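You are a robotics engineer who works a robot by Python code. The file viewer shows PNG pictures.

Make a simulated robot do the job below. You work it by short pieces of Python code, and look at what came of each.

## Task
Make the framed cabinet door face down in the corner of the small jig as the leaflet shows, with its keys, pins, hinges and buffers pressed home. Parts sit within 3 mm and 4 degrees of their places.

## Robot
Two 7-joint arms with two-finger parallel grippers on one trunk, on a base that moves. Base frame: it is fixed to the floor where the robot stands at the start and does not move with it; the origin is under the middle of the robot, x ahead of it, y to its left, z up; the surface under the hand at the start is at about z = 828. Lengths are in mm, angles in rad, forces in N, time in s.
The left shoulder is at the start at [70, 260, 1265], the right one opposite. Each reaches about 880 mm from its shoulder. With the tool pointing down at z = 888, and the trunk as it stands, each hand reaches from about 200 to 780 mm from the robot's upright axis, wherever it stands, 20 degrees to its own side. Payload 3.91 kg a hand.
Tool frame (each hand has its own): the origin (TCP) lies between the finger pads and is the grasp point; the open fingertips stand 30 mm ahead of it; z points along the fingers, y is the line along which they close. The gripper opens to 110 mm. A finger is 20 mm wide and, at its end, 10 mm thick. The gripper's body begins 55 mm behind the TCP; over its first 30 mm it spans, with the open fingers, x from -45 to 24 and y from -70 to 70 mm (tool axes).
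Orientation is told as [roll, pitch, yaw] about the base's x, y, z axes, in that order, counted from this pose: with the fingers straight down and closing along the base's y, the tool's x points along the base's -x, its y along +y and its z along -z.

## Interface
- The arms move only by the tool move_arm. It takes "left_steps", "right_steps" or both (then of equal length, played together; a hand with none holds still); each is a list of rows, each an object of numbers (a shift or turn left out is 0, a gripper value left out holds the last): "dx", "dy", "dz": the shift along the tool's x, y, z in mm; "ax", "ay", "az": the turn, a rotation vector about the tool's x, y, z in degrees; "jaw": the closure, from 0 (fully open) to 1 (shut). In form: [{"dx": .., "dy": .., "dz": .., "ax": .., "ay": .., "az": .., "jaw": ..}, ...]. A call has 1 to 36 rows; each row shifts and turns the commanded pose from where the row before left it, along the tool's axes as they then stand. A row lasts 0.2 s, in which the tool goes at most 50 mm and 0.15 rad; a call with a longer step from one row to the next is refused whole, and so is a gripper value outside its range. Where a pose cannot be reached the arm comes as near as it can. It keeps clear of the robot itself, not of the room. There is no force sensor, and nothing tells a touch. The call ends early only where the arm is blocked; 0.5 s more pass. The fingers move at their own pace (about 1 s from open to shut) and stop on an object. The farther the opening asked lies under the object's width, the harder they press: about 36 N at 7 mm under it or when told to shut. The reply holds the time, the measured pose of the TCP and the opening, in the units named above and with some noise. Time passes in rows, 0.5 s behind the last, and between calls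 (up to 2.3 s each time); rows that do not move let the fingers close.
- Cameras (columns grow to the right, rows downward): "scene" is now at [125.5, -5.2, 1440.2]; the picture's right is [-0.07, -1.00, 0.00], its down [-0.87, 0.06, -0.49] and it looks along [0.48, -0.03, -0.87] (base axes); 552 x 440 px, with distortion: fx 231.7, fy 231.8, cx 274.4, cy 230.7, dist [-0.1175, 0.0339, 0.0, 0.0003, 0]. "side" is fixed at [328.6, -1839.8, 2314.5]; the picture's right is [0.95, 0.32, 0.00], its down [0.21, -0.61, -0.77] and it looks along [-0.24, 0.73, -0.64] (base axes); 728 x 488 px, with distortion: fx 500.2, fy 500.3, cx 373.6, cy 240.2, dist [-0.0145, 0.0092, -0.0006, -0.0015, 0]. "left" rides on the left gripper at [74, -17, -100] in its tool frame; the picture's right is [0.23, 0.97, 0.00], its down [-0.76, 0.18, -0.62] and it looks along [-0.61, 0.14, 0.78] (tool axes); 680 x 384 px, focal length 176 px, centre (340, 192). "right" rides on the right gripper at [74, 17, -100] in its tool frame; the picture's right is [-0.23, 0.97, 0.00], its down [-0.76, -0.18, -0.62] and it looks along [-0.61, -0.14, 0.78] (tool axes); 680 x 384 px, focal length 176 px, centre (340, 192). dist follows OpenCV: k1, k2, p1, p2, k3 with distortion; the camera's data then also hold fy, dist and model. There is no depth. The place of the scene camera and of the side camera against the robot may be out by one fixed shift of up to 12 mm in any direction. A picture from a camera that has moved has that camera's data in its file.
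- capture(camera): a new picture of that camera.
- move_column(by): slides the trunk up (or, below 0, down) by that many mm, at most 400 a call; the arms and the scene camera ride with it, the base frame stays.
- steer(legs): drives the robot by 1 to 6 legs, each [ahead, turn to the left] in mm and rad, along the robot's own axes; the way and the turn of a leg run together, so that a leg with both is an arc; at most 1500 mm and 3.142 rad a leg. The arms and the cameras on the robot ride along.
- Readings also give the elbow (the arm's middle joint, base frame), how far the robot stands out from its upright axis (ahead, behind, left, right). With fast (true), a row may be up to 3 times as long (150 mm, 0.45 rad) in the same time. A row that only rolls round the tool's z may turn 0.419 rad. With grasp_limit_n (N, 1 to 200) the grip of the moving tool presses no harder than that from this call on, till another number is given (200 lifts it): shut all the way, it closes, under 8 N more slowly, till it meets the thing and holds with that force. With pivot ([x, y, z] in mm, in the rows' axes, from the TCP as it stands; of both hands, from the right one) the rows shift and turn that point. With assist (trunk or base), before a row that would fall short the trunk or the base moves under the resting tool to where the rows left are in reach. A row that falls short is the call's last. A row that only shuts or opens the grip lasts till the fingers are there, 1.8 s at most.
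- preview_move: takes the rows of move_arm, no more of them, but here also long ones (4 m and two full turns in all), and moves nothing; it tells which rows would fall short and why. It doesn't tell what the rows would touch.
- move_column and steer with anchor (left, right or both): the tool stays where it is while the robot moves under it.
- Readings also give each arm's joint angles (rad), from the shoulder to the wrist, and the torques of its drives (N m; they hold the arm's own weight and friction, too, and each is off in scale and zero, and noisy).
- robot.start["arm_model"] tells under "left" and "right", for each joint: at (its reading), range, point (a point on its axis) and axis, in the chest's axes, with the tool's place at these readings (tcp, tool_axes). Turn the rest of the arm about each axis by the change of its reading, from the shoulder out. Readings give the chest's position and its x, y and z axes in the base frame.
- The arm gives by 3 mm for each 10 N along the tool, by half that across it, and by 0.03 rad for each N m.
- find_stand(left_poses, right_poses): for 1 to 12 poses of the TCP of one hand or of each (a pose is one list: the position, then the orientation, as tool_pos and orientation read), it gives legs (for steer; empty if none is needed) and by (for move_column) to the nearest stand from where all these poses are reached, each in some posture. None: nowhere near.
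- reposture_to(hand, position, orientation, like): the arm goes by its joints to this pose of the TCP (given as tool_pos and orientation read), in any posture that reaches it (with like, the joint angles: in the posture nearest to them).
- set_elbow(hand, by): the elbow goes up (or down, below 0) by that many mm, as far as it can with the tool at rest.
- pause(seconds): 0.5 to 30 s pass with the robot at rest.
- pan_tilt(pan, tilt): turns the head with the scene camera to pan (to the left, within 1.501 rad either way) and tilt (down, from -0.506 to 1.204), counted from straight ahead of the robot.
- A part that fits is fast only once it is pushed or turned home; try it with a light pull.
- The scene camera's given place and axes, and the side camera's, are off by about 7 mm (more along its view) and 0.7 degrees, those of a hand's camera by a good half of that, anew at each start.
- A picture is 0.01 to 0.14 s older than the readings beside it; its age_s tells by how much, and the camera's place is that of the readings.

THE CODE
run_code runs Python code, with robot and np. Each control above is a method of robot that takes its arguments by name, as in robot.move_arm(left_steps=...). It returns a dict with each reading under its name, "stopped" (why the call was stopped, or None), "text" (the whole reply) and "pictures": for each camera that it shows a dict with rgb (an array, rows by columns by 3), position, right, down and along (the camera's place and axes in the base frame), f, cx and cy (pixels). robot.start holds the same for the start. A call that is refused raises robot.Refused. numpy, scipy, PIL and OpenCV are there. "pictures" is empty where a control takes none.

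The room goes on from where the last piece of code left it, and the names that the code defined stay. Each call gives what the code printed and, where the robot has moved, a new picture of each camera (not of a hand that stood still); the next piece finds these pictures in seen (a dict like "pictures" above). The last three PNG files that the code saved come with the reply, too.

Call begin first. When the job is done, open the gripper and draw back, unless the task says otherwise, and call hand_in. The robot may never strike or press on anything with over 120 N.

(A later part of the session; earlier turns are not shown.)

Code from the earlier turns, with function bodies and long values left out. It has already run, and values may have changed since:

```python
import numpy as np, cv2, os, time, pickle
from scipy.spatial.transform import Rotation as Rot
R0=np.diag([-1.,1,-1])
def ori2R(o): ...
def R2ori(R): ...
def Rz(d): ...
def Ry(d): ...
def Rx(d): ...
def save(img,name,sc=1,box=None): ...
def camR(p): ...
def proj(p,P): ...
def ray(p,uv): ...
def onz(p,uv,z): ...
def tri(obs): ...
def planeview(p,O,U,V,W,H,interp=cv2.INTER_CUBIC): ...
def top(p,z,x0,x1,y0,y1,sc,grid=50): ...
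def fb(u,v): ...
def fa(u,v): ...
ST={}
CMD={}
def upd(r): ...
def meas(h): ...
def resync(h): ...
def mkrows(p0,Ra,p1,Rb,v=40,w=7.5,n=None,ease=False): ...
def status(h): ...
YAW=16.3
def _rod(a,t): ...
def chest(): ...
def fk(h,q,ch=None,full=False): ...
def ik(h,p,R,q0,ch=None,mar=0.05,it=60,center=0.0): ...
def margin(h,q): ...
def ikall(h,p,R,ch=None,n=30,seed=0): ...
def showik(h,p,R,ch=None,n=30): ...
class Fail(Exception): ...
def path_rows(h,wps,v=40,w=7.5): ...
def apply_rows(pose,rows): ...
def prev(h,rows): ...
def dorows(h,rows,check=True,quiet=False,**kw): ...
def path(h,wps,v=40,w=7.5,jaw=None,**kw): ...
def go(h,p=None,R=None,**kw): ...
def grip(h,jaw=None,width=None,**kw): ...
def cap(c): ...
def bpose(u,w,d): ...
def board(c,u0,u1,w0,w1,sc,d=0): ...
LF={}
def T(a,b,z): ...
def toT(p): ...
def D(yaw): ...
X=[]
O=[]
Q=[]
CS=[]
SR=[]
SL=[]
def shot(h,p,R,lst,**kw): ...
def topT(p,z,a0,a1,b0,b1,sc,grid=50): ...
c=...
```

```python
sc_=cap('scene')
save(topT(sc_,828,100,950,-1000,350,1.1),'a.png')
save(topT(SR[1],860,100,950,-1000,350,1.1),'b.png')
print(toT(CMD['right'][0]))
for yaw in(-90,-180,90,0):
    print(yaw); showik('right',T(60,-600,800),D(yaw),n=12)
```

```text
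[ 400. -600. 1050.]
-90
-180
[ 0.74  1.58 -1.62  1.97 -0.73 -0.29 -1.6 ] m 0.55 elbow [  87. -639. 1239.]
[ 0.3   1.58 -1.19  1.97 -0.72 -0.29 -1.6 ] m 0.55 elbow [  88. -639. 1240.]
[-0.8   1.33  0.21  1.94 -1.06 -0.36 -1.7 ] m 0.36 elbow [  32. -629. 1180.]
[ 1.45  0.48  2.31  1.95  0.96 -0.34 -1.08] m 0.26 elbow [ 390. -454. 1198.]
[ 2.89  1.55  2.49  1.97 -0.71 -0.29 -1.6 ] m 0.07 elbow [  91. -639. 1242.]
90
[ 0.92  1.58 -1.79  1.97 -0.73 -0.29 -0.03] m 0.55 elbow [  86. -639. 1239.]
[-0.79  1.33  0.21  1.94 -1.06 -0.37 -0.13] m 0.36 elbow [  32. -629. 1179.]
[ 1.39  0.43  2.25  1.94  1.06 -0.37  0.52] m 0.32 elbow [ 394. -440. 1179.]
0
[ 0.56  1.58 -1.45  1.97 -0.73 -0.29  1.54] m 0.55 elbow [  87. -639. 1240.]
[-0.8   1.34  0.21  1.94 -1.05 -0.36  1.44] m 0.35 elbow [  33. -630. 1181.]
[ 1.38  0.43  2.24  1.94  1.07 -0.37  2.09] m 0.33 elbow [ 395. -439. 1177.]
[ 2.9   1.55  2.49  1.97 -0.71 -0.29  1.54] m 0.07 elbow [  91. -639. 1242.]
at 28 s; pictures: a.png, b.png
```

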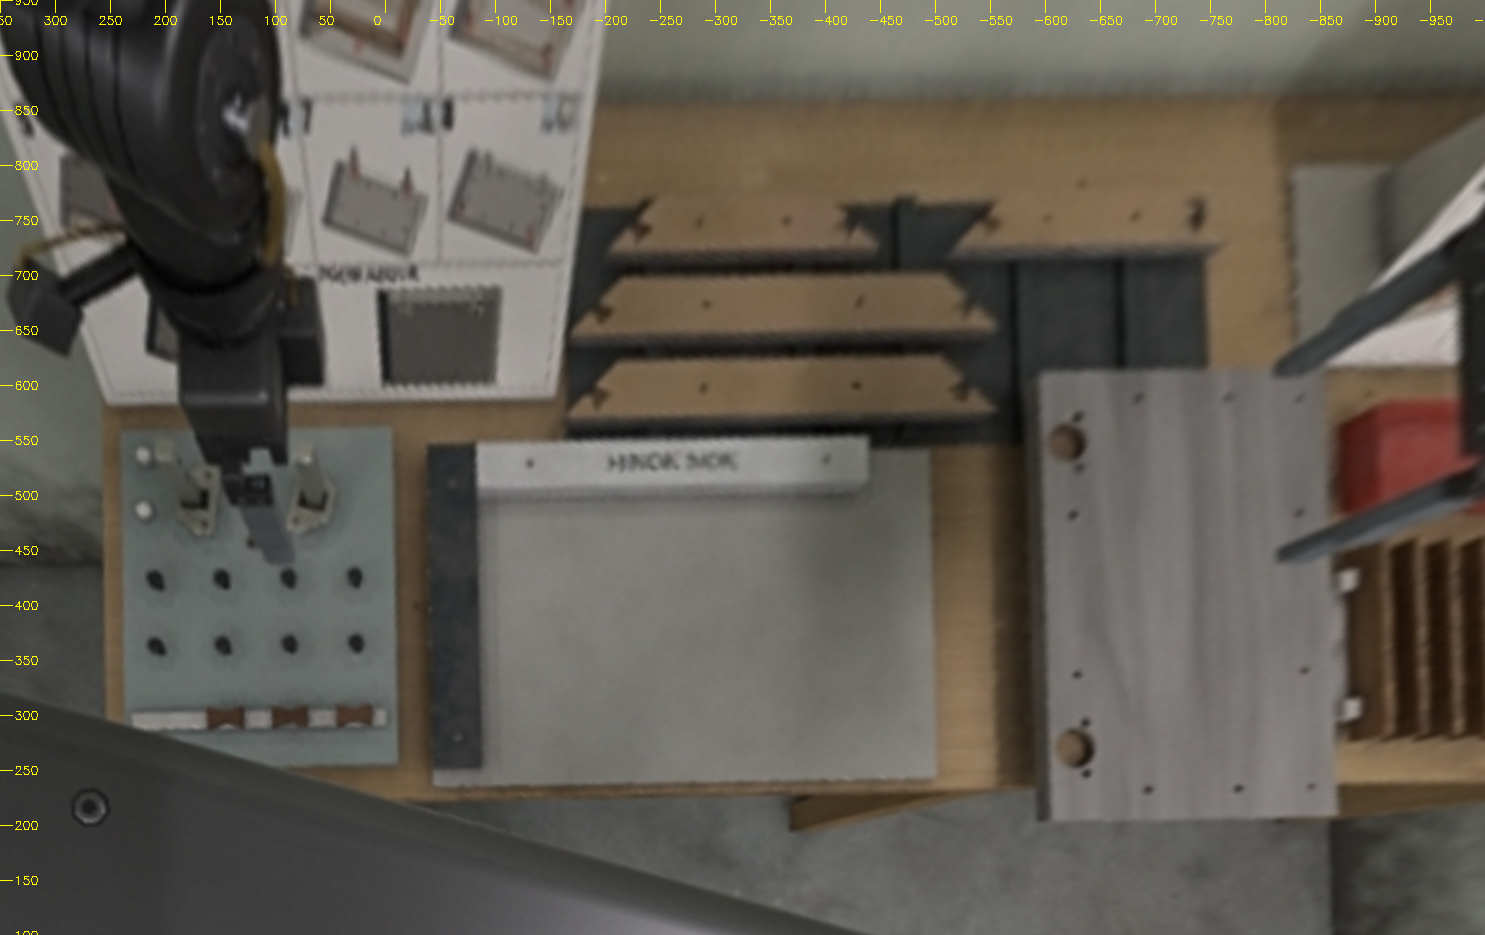

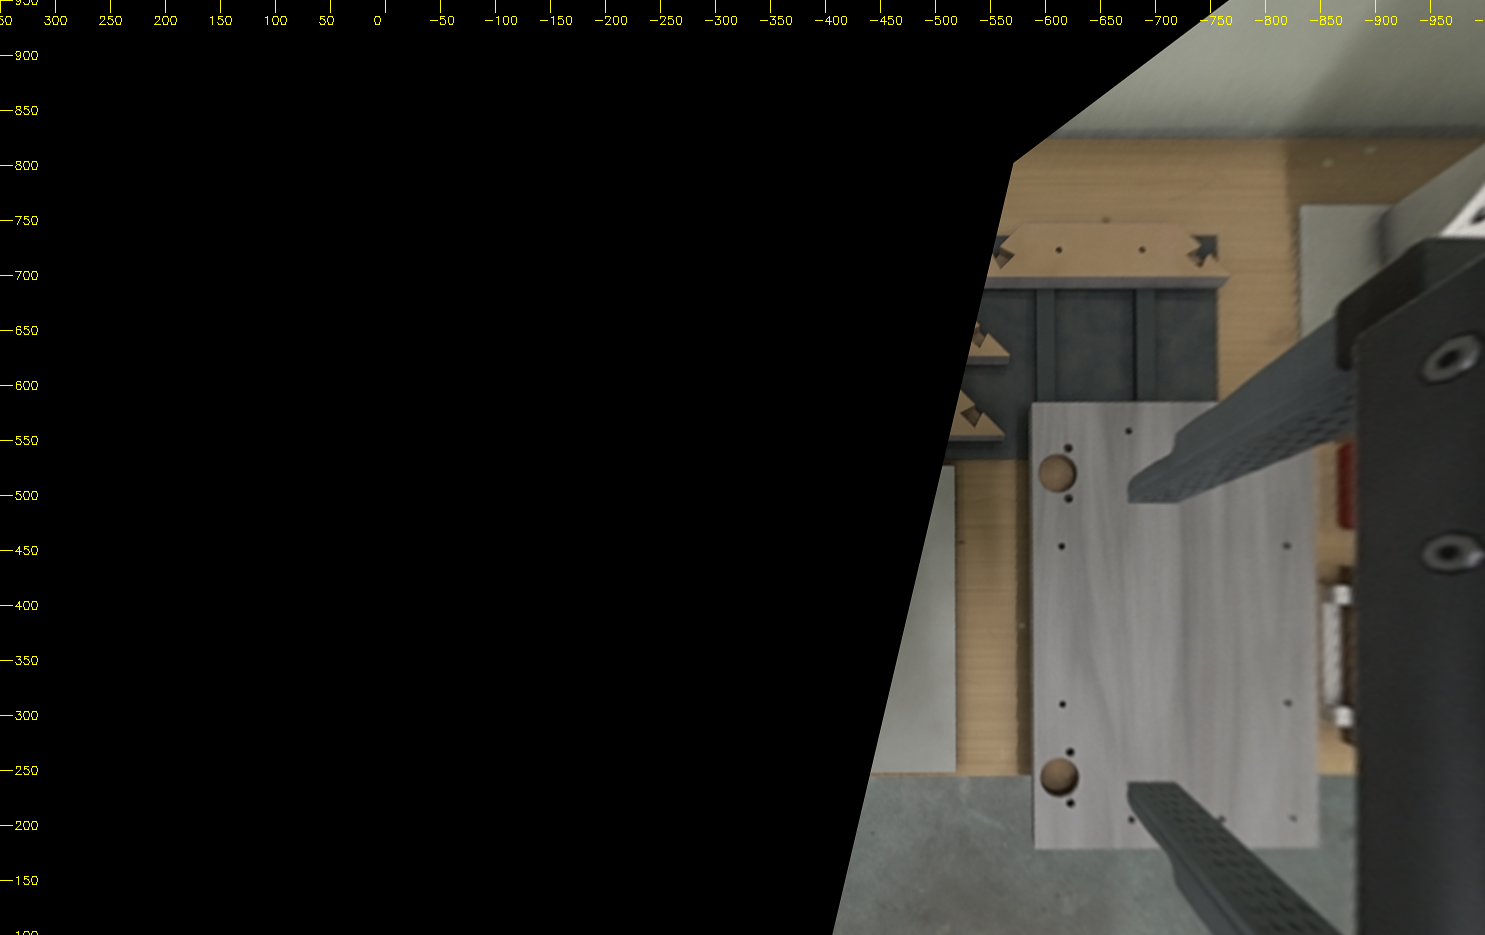

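```python
wps=[(T(300,-600,1050),D(-180)),(T(150,-620,1030),D(-270)),(T(80,-620,950),D(-359))]
Rh=Rz(YAW)@Ry(-55)@R0
wps+=[(T(90,-640,900),Rh)]
rows,_=path_rows('right',wps); print(len(rows))
path('right',wps)
c=cap('right'); c['hand']='right'; SR.append(c); save(c['rgb'][::-1,::-1],'a.png',2)
```

```text
44
Traceback (most recent call last):
  File "code15", line 6, in <module>
    path('right',wps)
    ~~~~^^^^^^^^^^^^^
Fail: right hand would fall short: row 21, 22, 23, 24, 26, 30 (row 21: joint 3, 5 at its end (1 is at the shoulder); short by 10.0 mm and 0.105 rad; another posture of the arm reaches the last pose; with assist the robot looks for a place from which the rows are in reach)
at 28 s; pictures: scene, side
```

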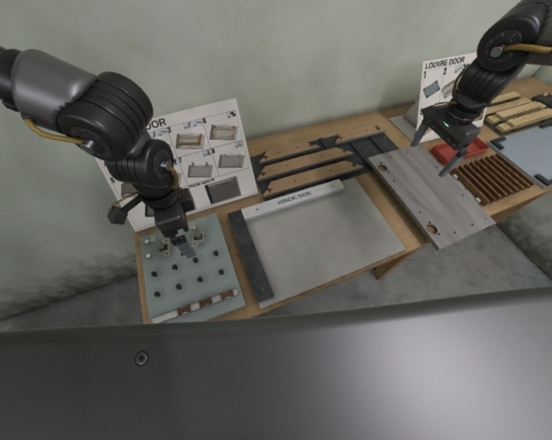

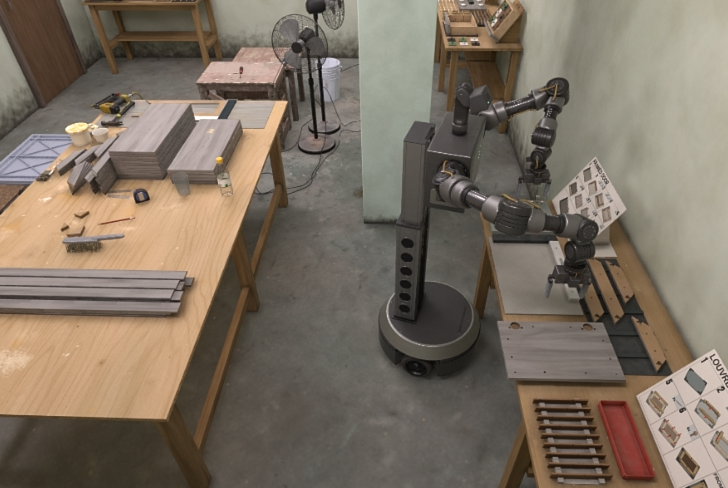

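```python
path('right',[(T(330,-600,1000),D(-180))])
c=cap('right'); c['hand']='right'; SR.append(c)
path('right',[(T(200,-600,960),D(-270))])
c=cap('right'); c['hand']='right'; SR.append(c)
path('right',[(T(80,-600,920),D(-359))])
c=cap('right'); c['hand']='right'; SR.append(c)
save(c['rgb'][::-1,::-1],'a.png',2)
```

```text
right t=30.9 pos [ 485.8 -482.6 1000.9] ori [   0.3    0.1 -163.8] w 110.2 err [0.7 0.7 0.9] rot [-0.2 -0.2 -0.1] q [1.95, 1.04, -2.152, 1.709, -1.299, 0.148, -1.222]
right t=33.6 pos [ 360.1 -521.   959.7] ori [ -0.3   0.1 105.9] w 110.2 err [-0.3 -1.3 -0.3] rot [ 0.  -0.3 -0.4] q [1.864, 1.412, -2.059, 2.032, -1.368, -0.049, 0.323]
right t=36.5 pos [ 244.1 -554.7  922.5] ori [ 0.1  0.  17.1] w 110.2 err [-1.1 -1.3  2.5] rot [ 0.1  0.  -0.2] q [1.712, 1.742, -2.018, 2.161, -1.326, -0.188, 1.676]
at 37 s; pictures: scene, right, side, a.png
```

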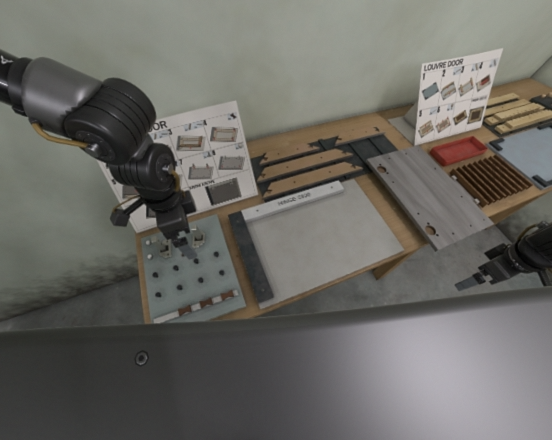

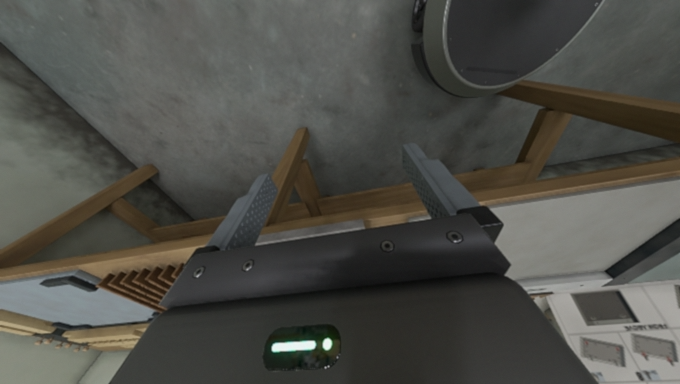

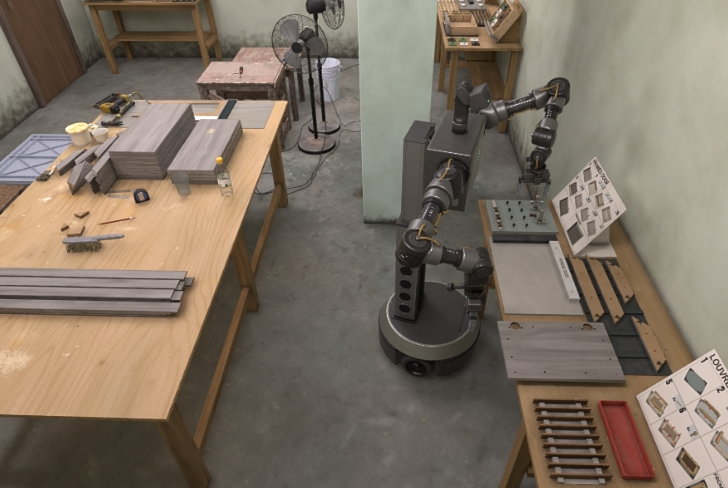

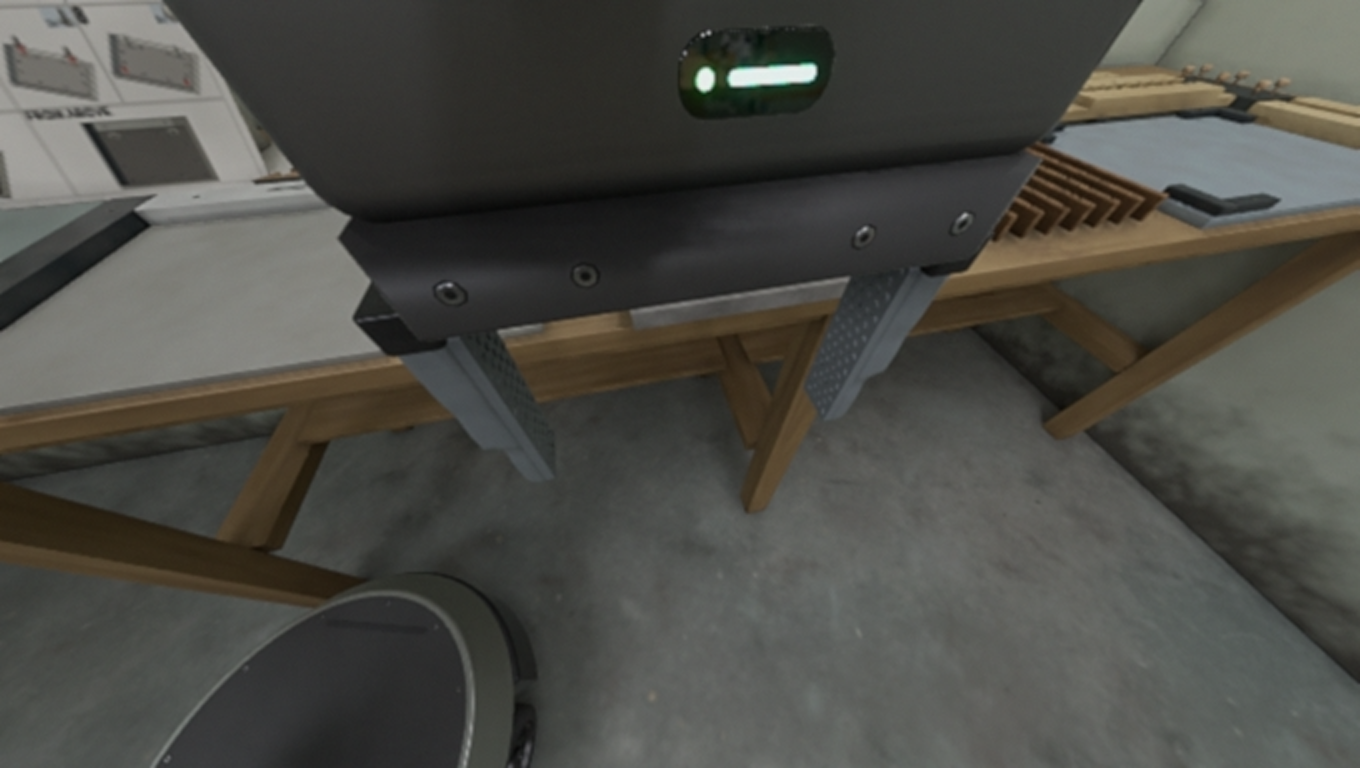

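```python
print('mid leg',toT(onz(c,(679-755/2,383-510/2),0)),'left leg approx',toT(onz(c,(679-370/2,383-590/2),100)))
Rh=Rz(YAW)@Ry(-70)@R0
showik('right',T(110,-700,880),Rh,n=12)
Rh2=Rz(YAW-30)@Ry(-70)@R0
showik('right',T(110,-700,880),Rh2,n=12)
rows,_=path_rows('right',[(T(110,-700,900),Rh2)]); print(prev('right',rows))
```

```text
mid leg [ 291.434 -873.416    0.   ] left leg approx [280.623  75.453 100.   ]
[-0.65  0.69  0.88  1.45 -0.96  0.46  0.43] m 0.51 elbow [ -80. -520. 1033.]
[ 2.51  2.46 -2.25  1.44 -0.99  0.45  0.42] m 0.10 elbow [ -78. -518. 1029.]
[-0.46  0.28  1.1   1.8  -0.86 -0.11  0.55] m 0.60 elbow [ -75. -392.  941.]
(False, 'every row is in reach')
at 37 s; pictures: scene, side
```

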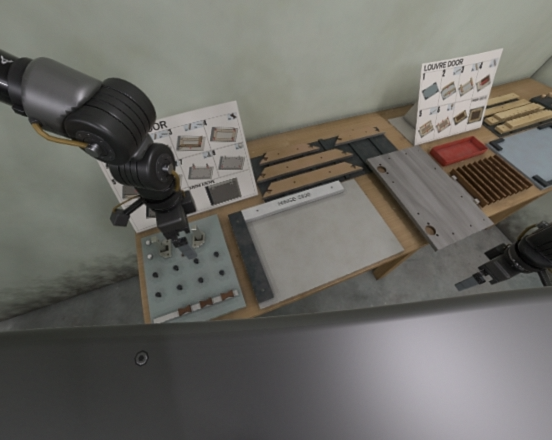

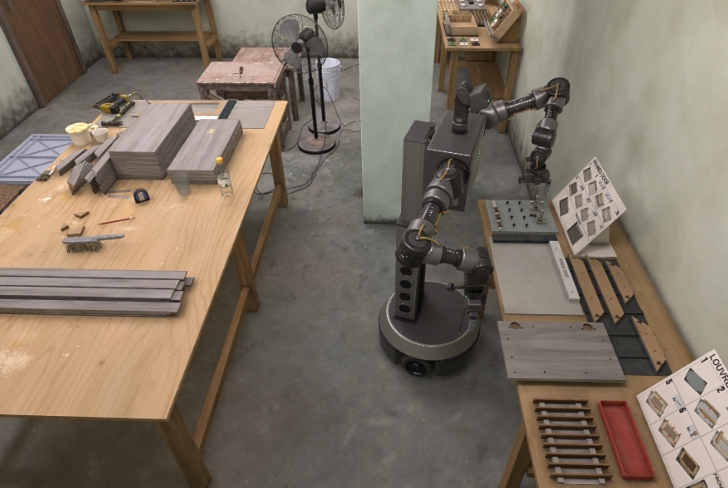

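```python
path('right',[(T(70,-660,920),Rh2),(T(70,-660,885),Rh2)])
c=cap('right'); c['hand']='right'; SR.append(c)
save(c['rgb'][::-1,::-1],'a.png',2)
```

```text
Traceback (most recent call last):
  File "code18", line 2, in <module>
    path('right',[(T(70,-660,920),Rh2),(T(70,-660,885),Rh2)])
    ~~~~^^^^^^^^^^^^^^^^^^^^^^^^^^^^^^^^^^^^^^^^^^^^^^^^^^^^^
Fail: right hand would fall short: row 12 (row 12: joint 2, 3 at its end (1 is at the shoulder); short by 7.0 mm and 0.0 rad; another posture of the arm reaches the last pose; with assist the robot looks for a place from which the rows are in reach)
at 37 s; pictures: scene, side
```

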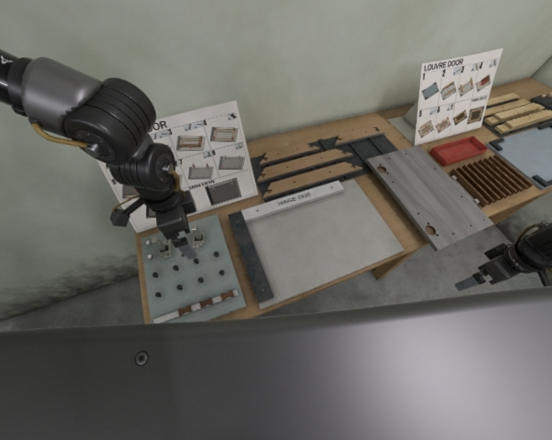

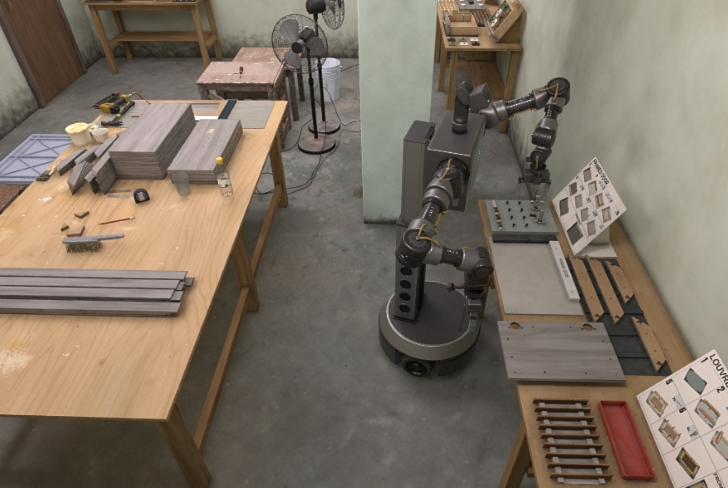

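```python
grip('right',0.9)
Rh2=Rz(YAW-30)@Ry(-65)@R0
path('right',[(T(100,-700,920),Rh2),(T(100,-700,885),Rh2)])
c=cap('right'); c['hand']='right'; SR.append(c)
save(c['rgb'][::-1,::-1],'a.png',2)
```

```text
right t=37.9 pos [ 246.1 -553.5  921.5] ori [ 0.1  0.1 17.1] w 11.1 err [ 0.9 -0.1  1.5] rot [ 0.1  0.1 -0.2] q [1.71, 1.74, -2.016, 2.162, -1.326, -0.187, 1.677]
right t=40.8 pos [ 290.6 -643.6  885.4] ori [  0.1 -65.  -14. ] w 11.1 err [-1.8  0.2  0.4] rot [ 0.  -0.  -0.2] q [2.222, 2.51, -2.48, 1.876, -0.192, -0.07, 0.904]
at 41 s; pictures: scene, right, side, a.png
```

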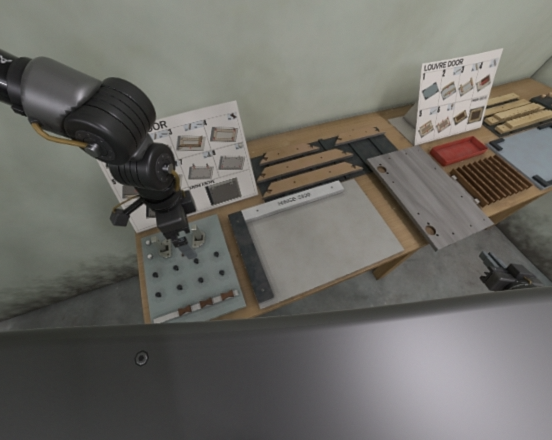

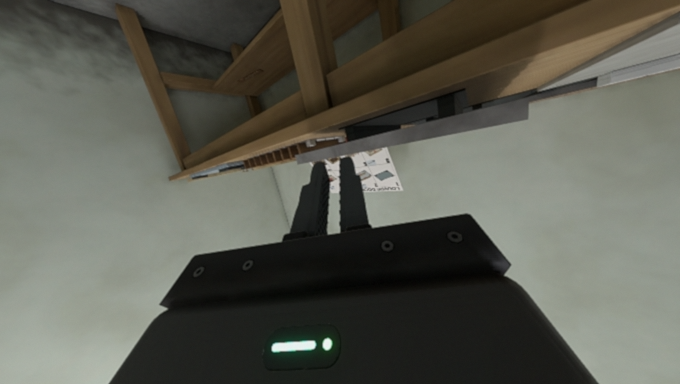

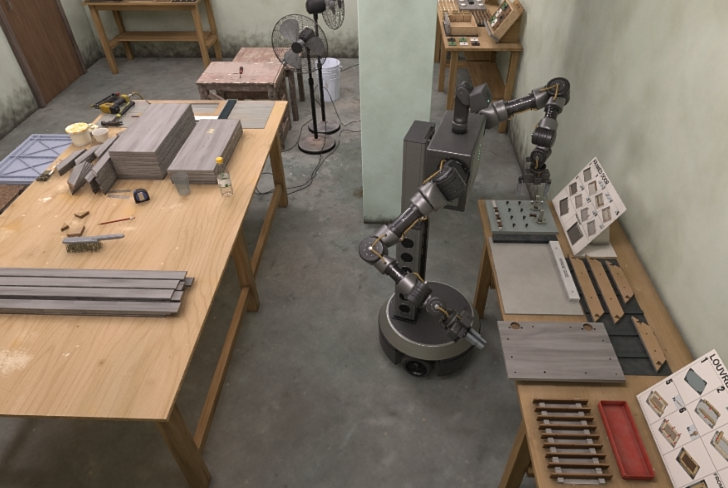

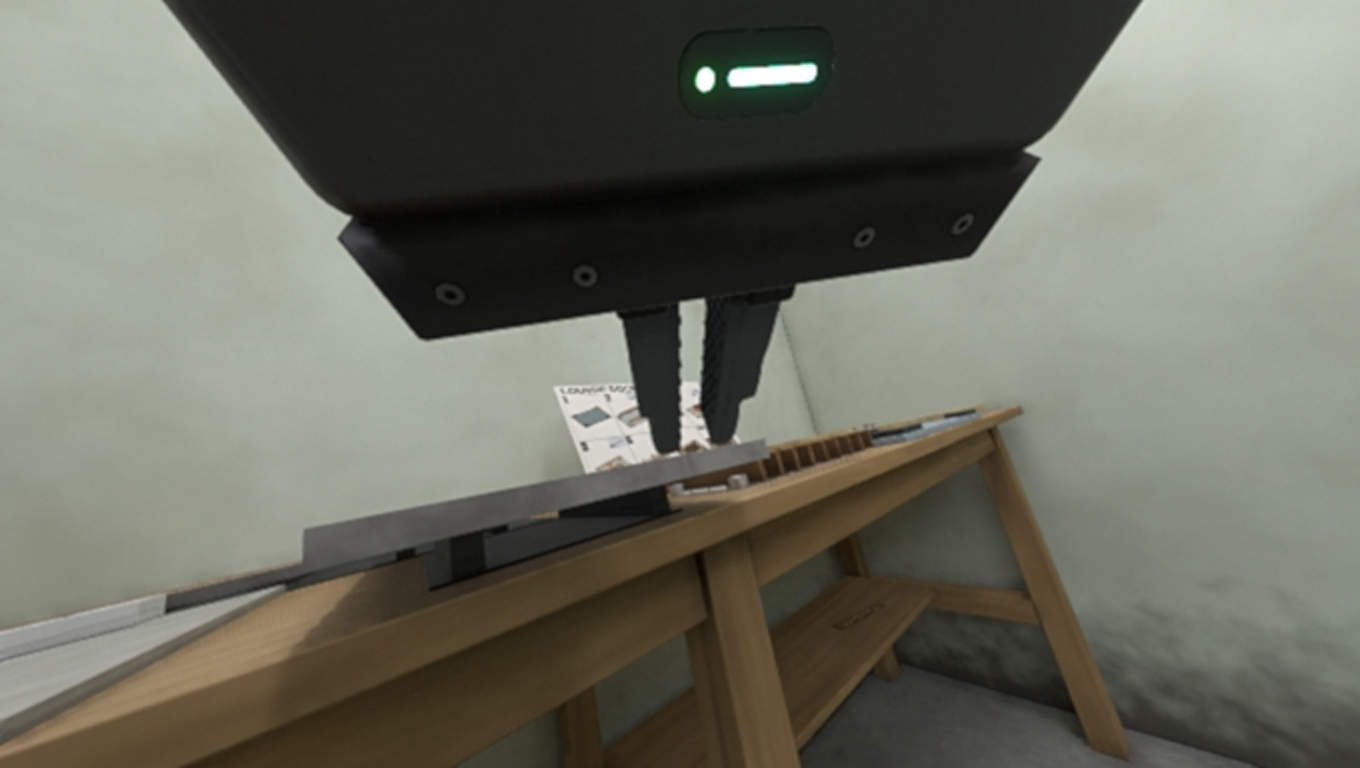

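```python
path('right',[(T(90,-680,930),Rh2),(T(80,-600,940),D(-359))])
path('right',[(T(200,-600,980),D(-270))])
path('right',[(T(300,-480,1010),D(-200))])
sd=cap('side')
for uv in[(283,103),(245,220),(170,415)]: print('big table edge',toT(onz(sd,uv,800)),toT(onz(sd,uv,900)))
print('pillar',toT(onz(sd,(364,221),0)),toT(onz(sd,(400,223),0)))
print('left leg foot',toT(onz(sd,(477,315),0)))
print('base',toT(onz(sd,(430,316),300)),'column front',toT(onz(sd,(420,316),300)))
print(ST['stands out'])
```

```text
right t=43.6 pos [ 244.5 -553.2  939.9] ori [-0.1  0.1 17.4] w 11.1 err [-0.7  0.2 -0.1] rot [-0.1  0.   0.1] q [1.44, 1.74, -1.735, 2.196, -1.318, -0.154, 1.702]
right t=46.5 pos [ 358.6 -520.   979.7] ori [  0.1  -0.2 106.4] w 11.1 err [-1.8 -0.3 -0.3] rot [0.1 0.1 0.1] q [1.606, 1.428, -1.71, 2.033, -1.475, -0.04, 0.318]
right t=49.1 pos [ 422.6 -376.4 1009.4] ori [ -0.2   0.2 176.2] w 11.1 err [-0.1  0.1 -0.6] rot [ 0.2 -0.2 -0.1] q [1.936, 0.995, -2.073, 2.159, -1.3, 0.056, -0.382]
big table edge [-967.452 1412.037  800.   ] [-916.843 1196.116  900.   ]
big table edge [-915.741   74.635  800.   ] [-868.546  -52.979  900.   ]
big table edge [-914.224 -987.575  800.   ] [ -867.129 -1045.052   900.   ]
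pillar [-393.793 1119.769    0.   ] [-122.427 1106.3      0.   ]
left leg foot [348.803 211.839   0.   ]
base [ 26.835 -73.187 300.   ] column front [-26.28  -75.263 300.   ]
[522.0, 284.0, 455.0, 639.0]
at 49 s; pictures: scene, right, side
```

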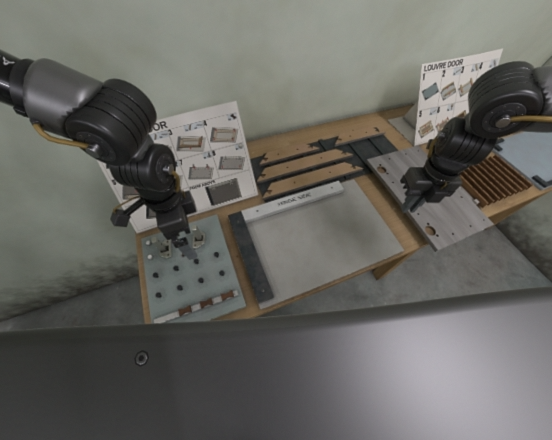

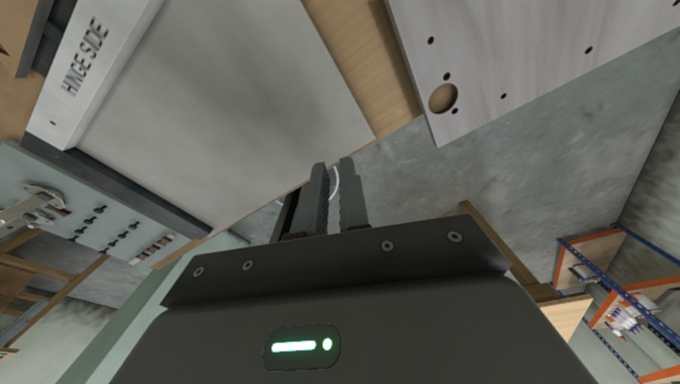

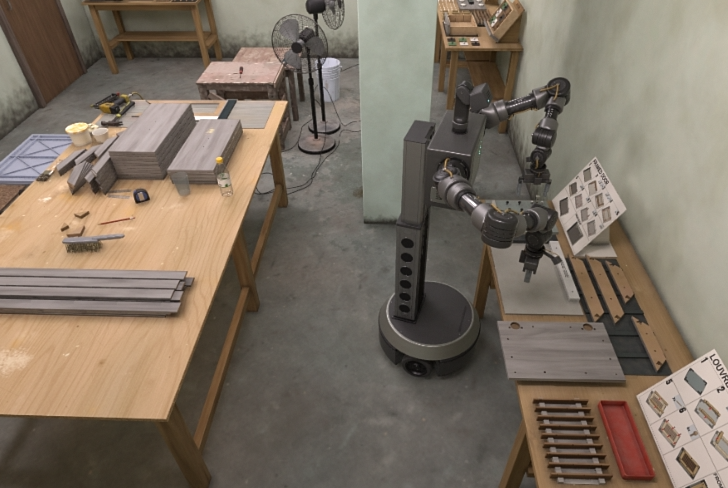

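```python
views=[((400,40,980),D(-90)),((330,0,960),D(-60)),((470,20,970),D(-120)),((400,60,960),D(-150)),((430,120,975),D(-180)),((320,100,950),D(-180)),((330,150,960),D(-225)),((400,200,980),D(-270)),((470,170,975),D(-300)),((480,120,990),D(-330)),((400,120,1000),Rz(YAW)@Rx(-20)@Rz(-270)@R0),((380,100,1000),Rz(YAW)@Ry(15)@Rz(-180)@R0),((400,0,960),Rz(YAW)@Rx(-20)@Rz(-90)@R0)]
for p,R in views: shot('left',T(*p),R,SL)
def mosaic(ims,nc):
    while len(ims)%nc: ims=ims+[np.zeros_like(ims[0])]
    return np.vstack([np.hstack(ims[i:i+nc]) for i in range(0,len(ims),nc)])
save(mosaic([c['rgb'][:260] for c in SL[:8]],2),'a.png'); save(mosaic([c['rgb'][:260] for c in SL[8:]],2),'b.png')
```

```text
left t=50.0 pos [372.5 150.4 980.3] ori [ -0.1   0.2 -73.5] w 110.0 err [-0.2 -0.3  0.3] rot [0.1 0.2 0.2] q [1.89, 0.288, -2.122, 2.323, -1.033, -0.065, 2.218]
left t=51.7 pos [318.1  95.9 960.5] ori [ -0.2  -0.1 -43.4] w 110.0 err [1.4 3.3 0.5] rot [-0.2  0.   0.3] q [2.065, -0.168, -2.44, 2.377, -0.543, -0.201, 3.011]
left t=53.7 pos [445.7 150.7 970.7] ori [  -0.2   -0.2 -103.5] w 110.0 err [ 0.2 -0.4  0.7] rot [-0.2  0.2  0.2] q [1.913, 0.29, -2.215, 2.061, -0.946, 0.058, 1.447]
left t=55.0 pos [366.4 169.2 961.6] ori [   0.2    0.  -133.5] w 110.0 err [-0.7 -0.7  1.6] rot [-0.1 -0.1  0.2] q [1.899, 0.305, -2.227, 2.353, -0.955, -0.136, 1.138]
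left t=56.3 pos [377.8 236.  972.6] ori [   0.1   -0.1 -163.6] w 110.0 err [-1.2  0.1 -2.4] rot [-0.1  0.1  0.1] q [1.911, 0.553, -2.196, 2.374, -1.059, -0.096, 0.419]
FAIL left hand would fall short: row 2, 3 (row 2: joint 3, 4 at its end (1 is at the shoulder); short by 14.0 mm and 0.0 rad; the last pose is in reach with the trunk moved by 50.0 mm; with assist the robot looks for a place from which the rows are in reach)
FAIL left hand would fall short: row 3, 4, 5, 6 (row 3: joint 3, 4 at its end (1 is at the shoulder); short by 6.0 mm and 0.035 rad; the last pose is in reach with the trunk moved by 100.0 mm; with assist the robot looks for a place from which the rows are in reach)
FAIL left hand would fall short: row 11, 12 (row 11: joint 3, 4 at its end (1 is at the shoulder); short by 5.0 mm and 0.07 rad; the last pose is in reach with the trunk moved by 50.0 mm; with assist the robot looks for a place from which the rows are in reach)
left t=59.9 pos [401.4 293.6 975.5] ori [ 0.  -0.2 76.4] w 110.0 err [-2.  -1.5  0.5] rot [ 0.2 -0.1  0.1] q [1.887, 0.757, -2.149, 2.283, -1.157, -0.052, -1.93]
left t=61.2 pos [425.5 249.  989.3] ori [ 0.1 -0.2 46.5] w 110.0 err [-1.5 -0.9 -0.7] rot [ 0.2 -0.   0.2] q [1.901, 0.618, -2.107, 2.211, -1.147, 0.017, -2.377]
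FAIL left hand would fall short: row 9 (row 9: joint 3, 4 at its end (1 is at the shoulder); short by 5.0 mm and 0.052 rad; the last pose is in reach with the trunk moved by 50.0 mm; with assist the robot looks for a place from which the rows are in reach)
left t=65.9 pos [335.  201.4 999.1] ori [  -0.2  -14.8 -163.1] w 110.0 err [-1.7 -1.2 -0.9] rot [ 0.3 -0.1  0.5] q [1.859, 0.569, -2.021, 2.367, -1.084, 0.202, 0.468]
left t=68.8 pos [385.1 112.1 959.4] ori [ -0.2 -19.7 -73.3] w 110.0 err [ 1.2 -0.2 -0.6] rot [0.3 0.3 0.3] q [1.693, 0.489, -1.972, 2.346, -0.932, -0.319, 2.023]
at 69 s; pictures: scene, left, side, a.png, b.png
```

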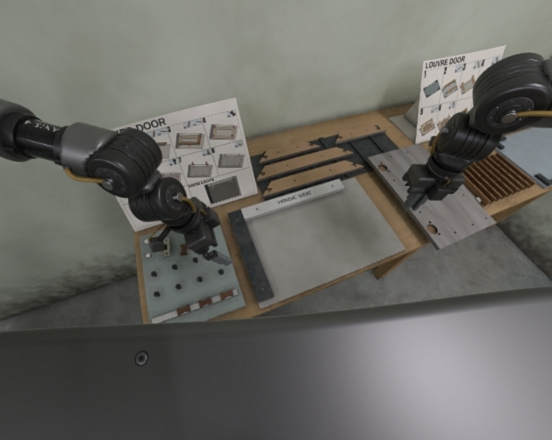

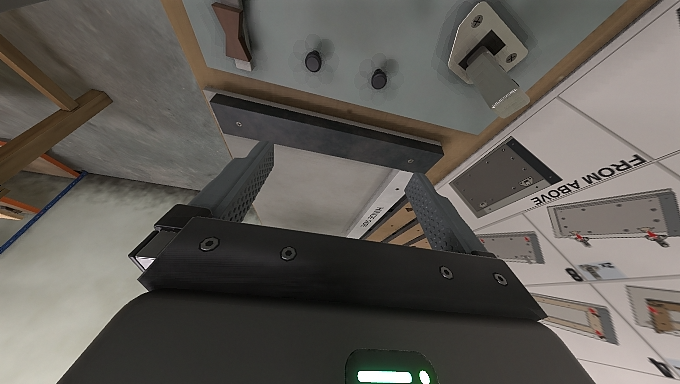

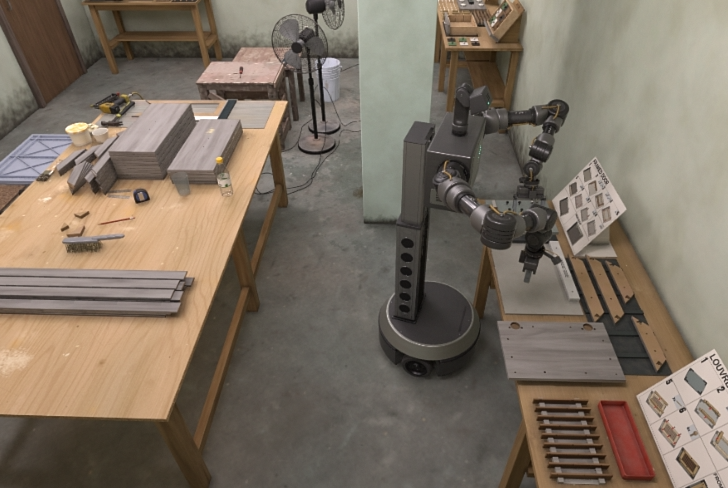

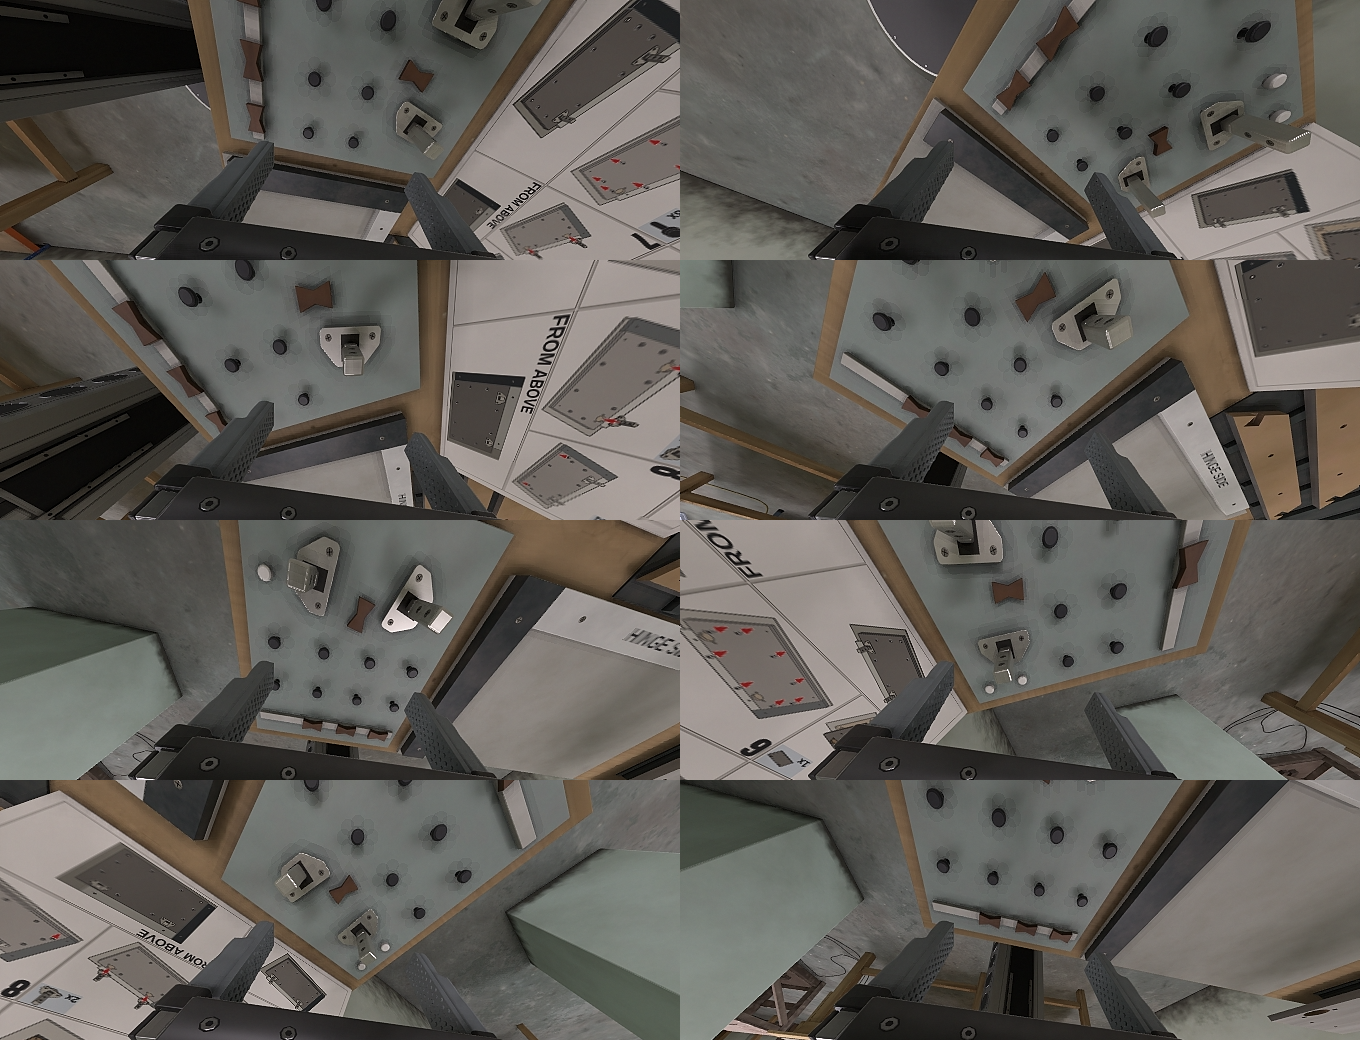

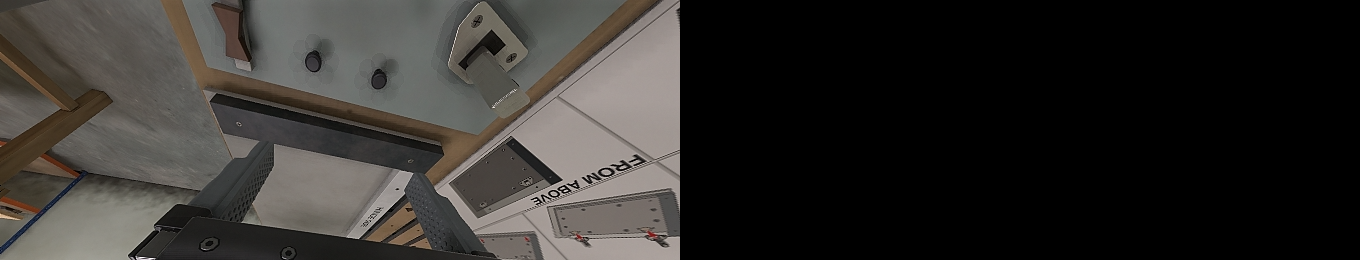

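```python
ims=[topT(SL[i],845,220,600,-160,270,1.6) for i in (0,2,4,5)]
save(mosaic(ims,2),'a.png')
```

```text
at 69 s; pictures: a.png
```

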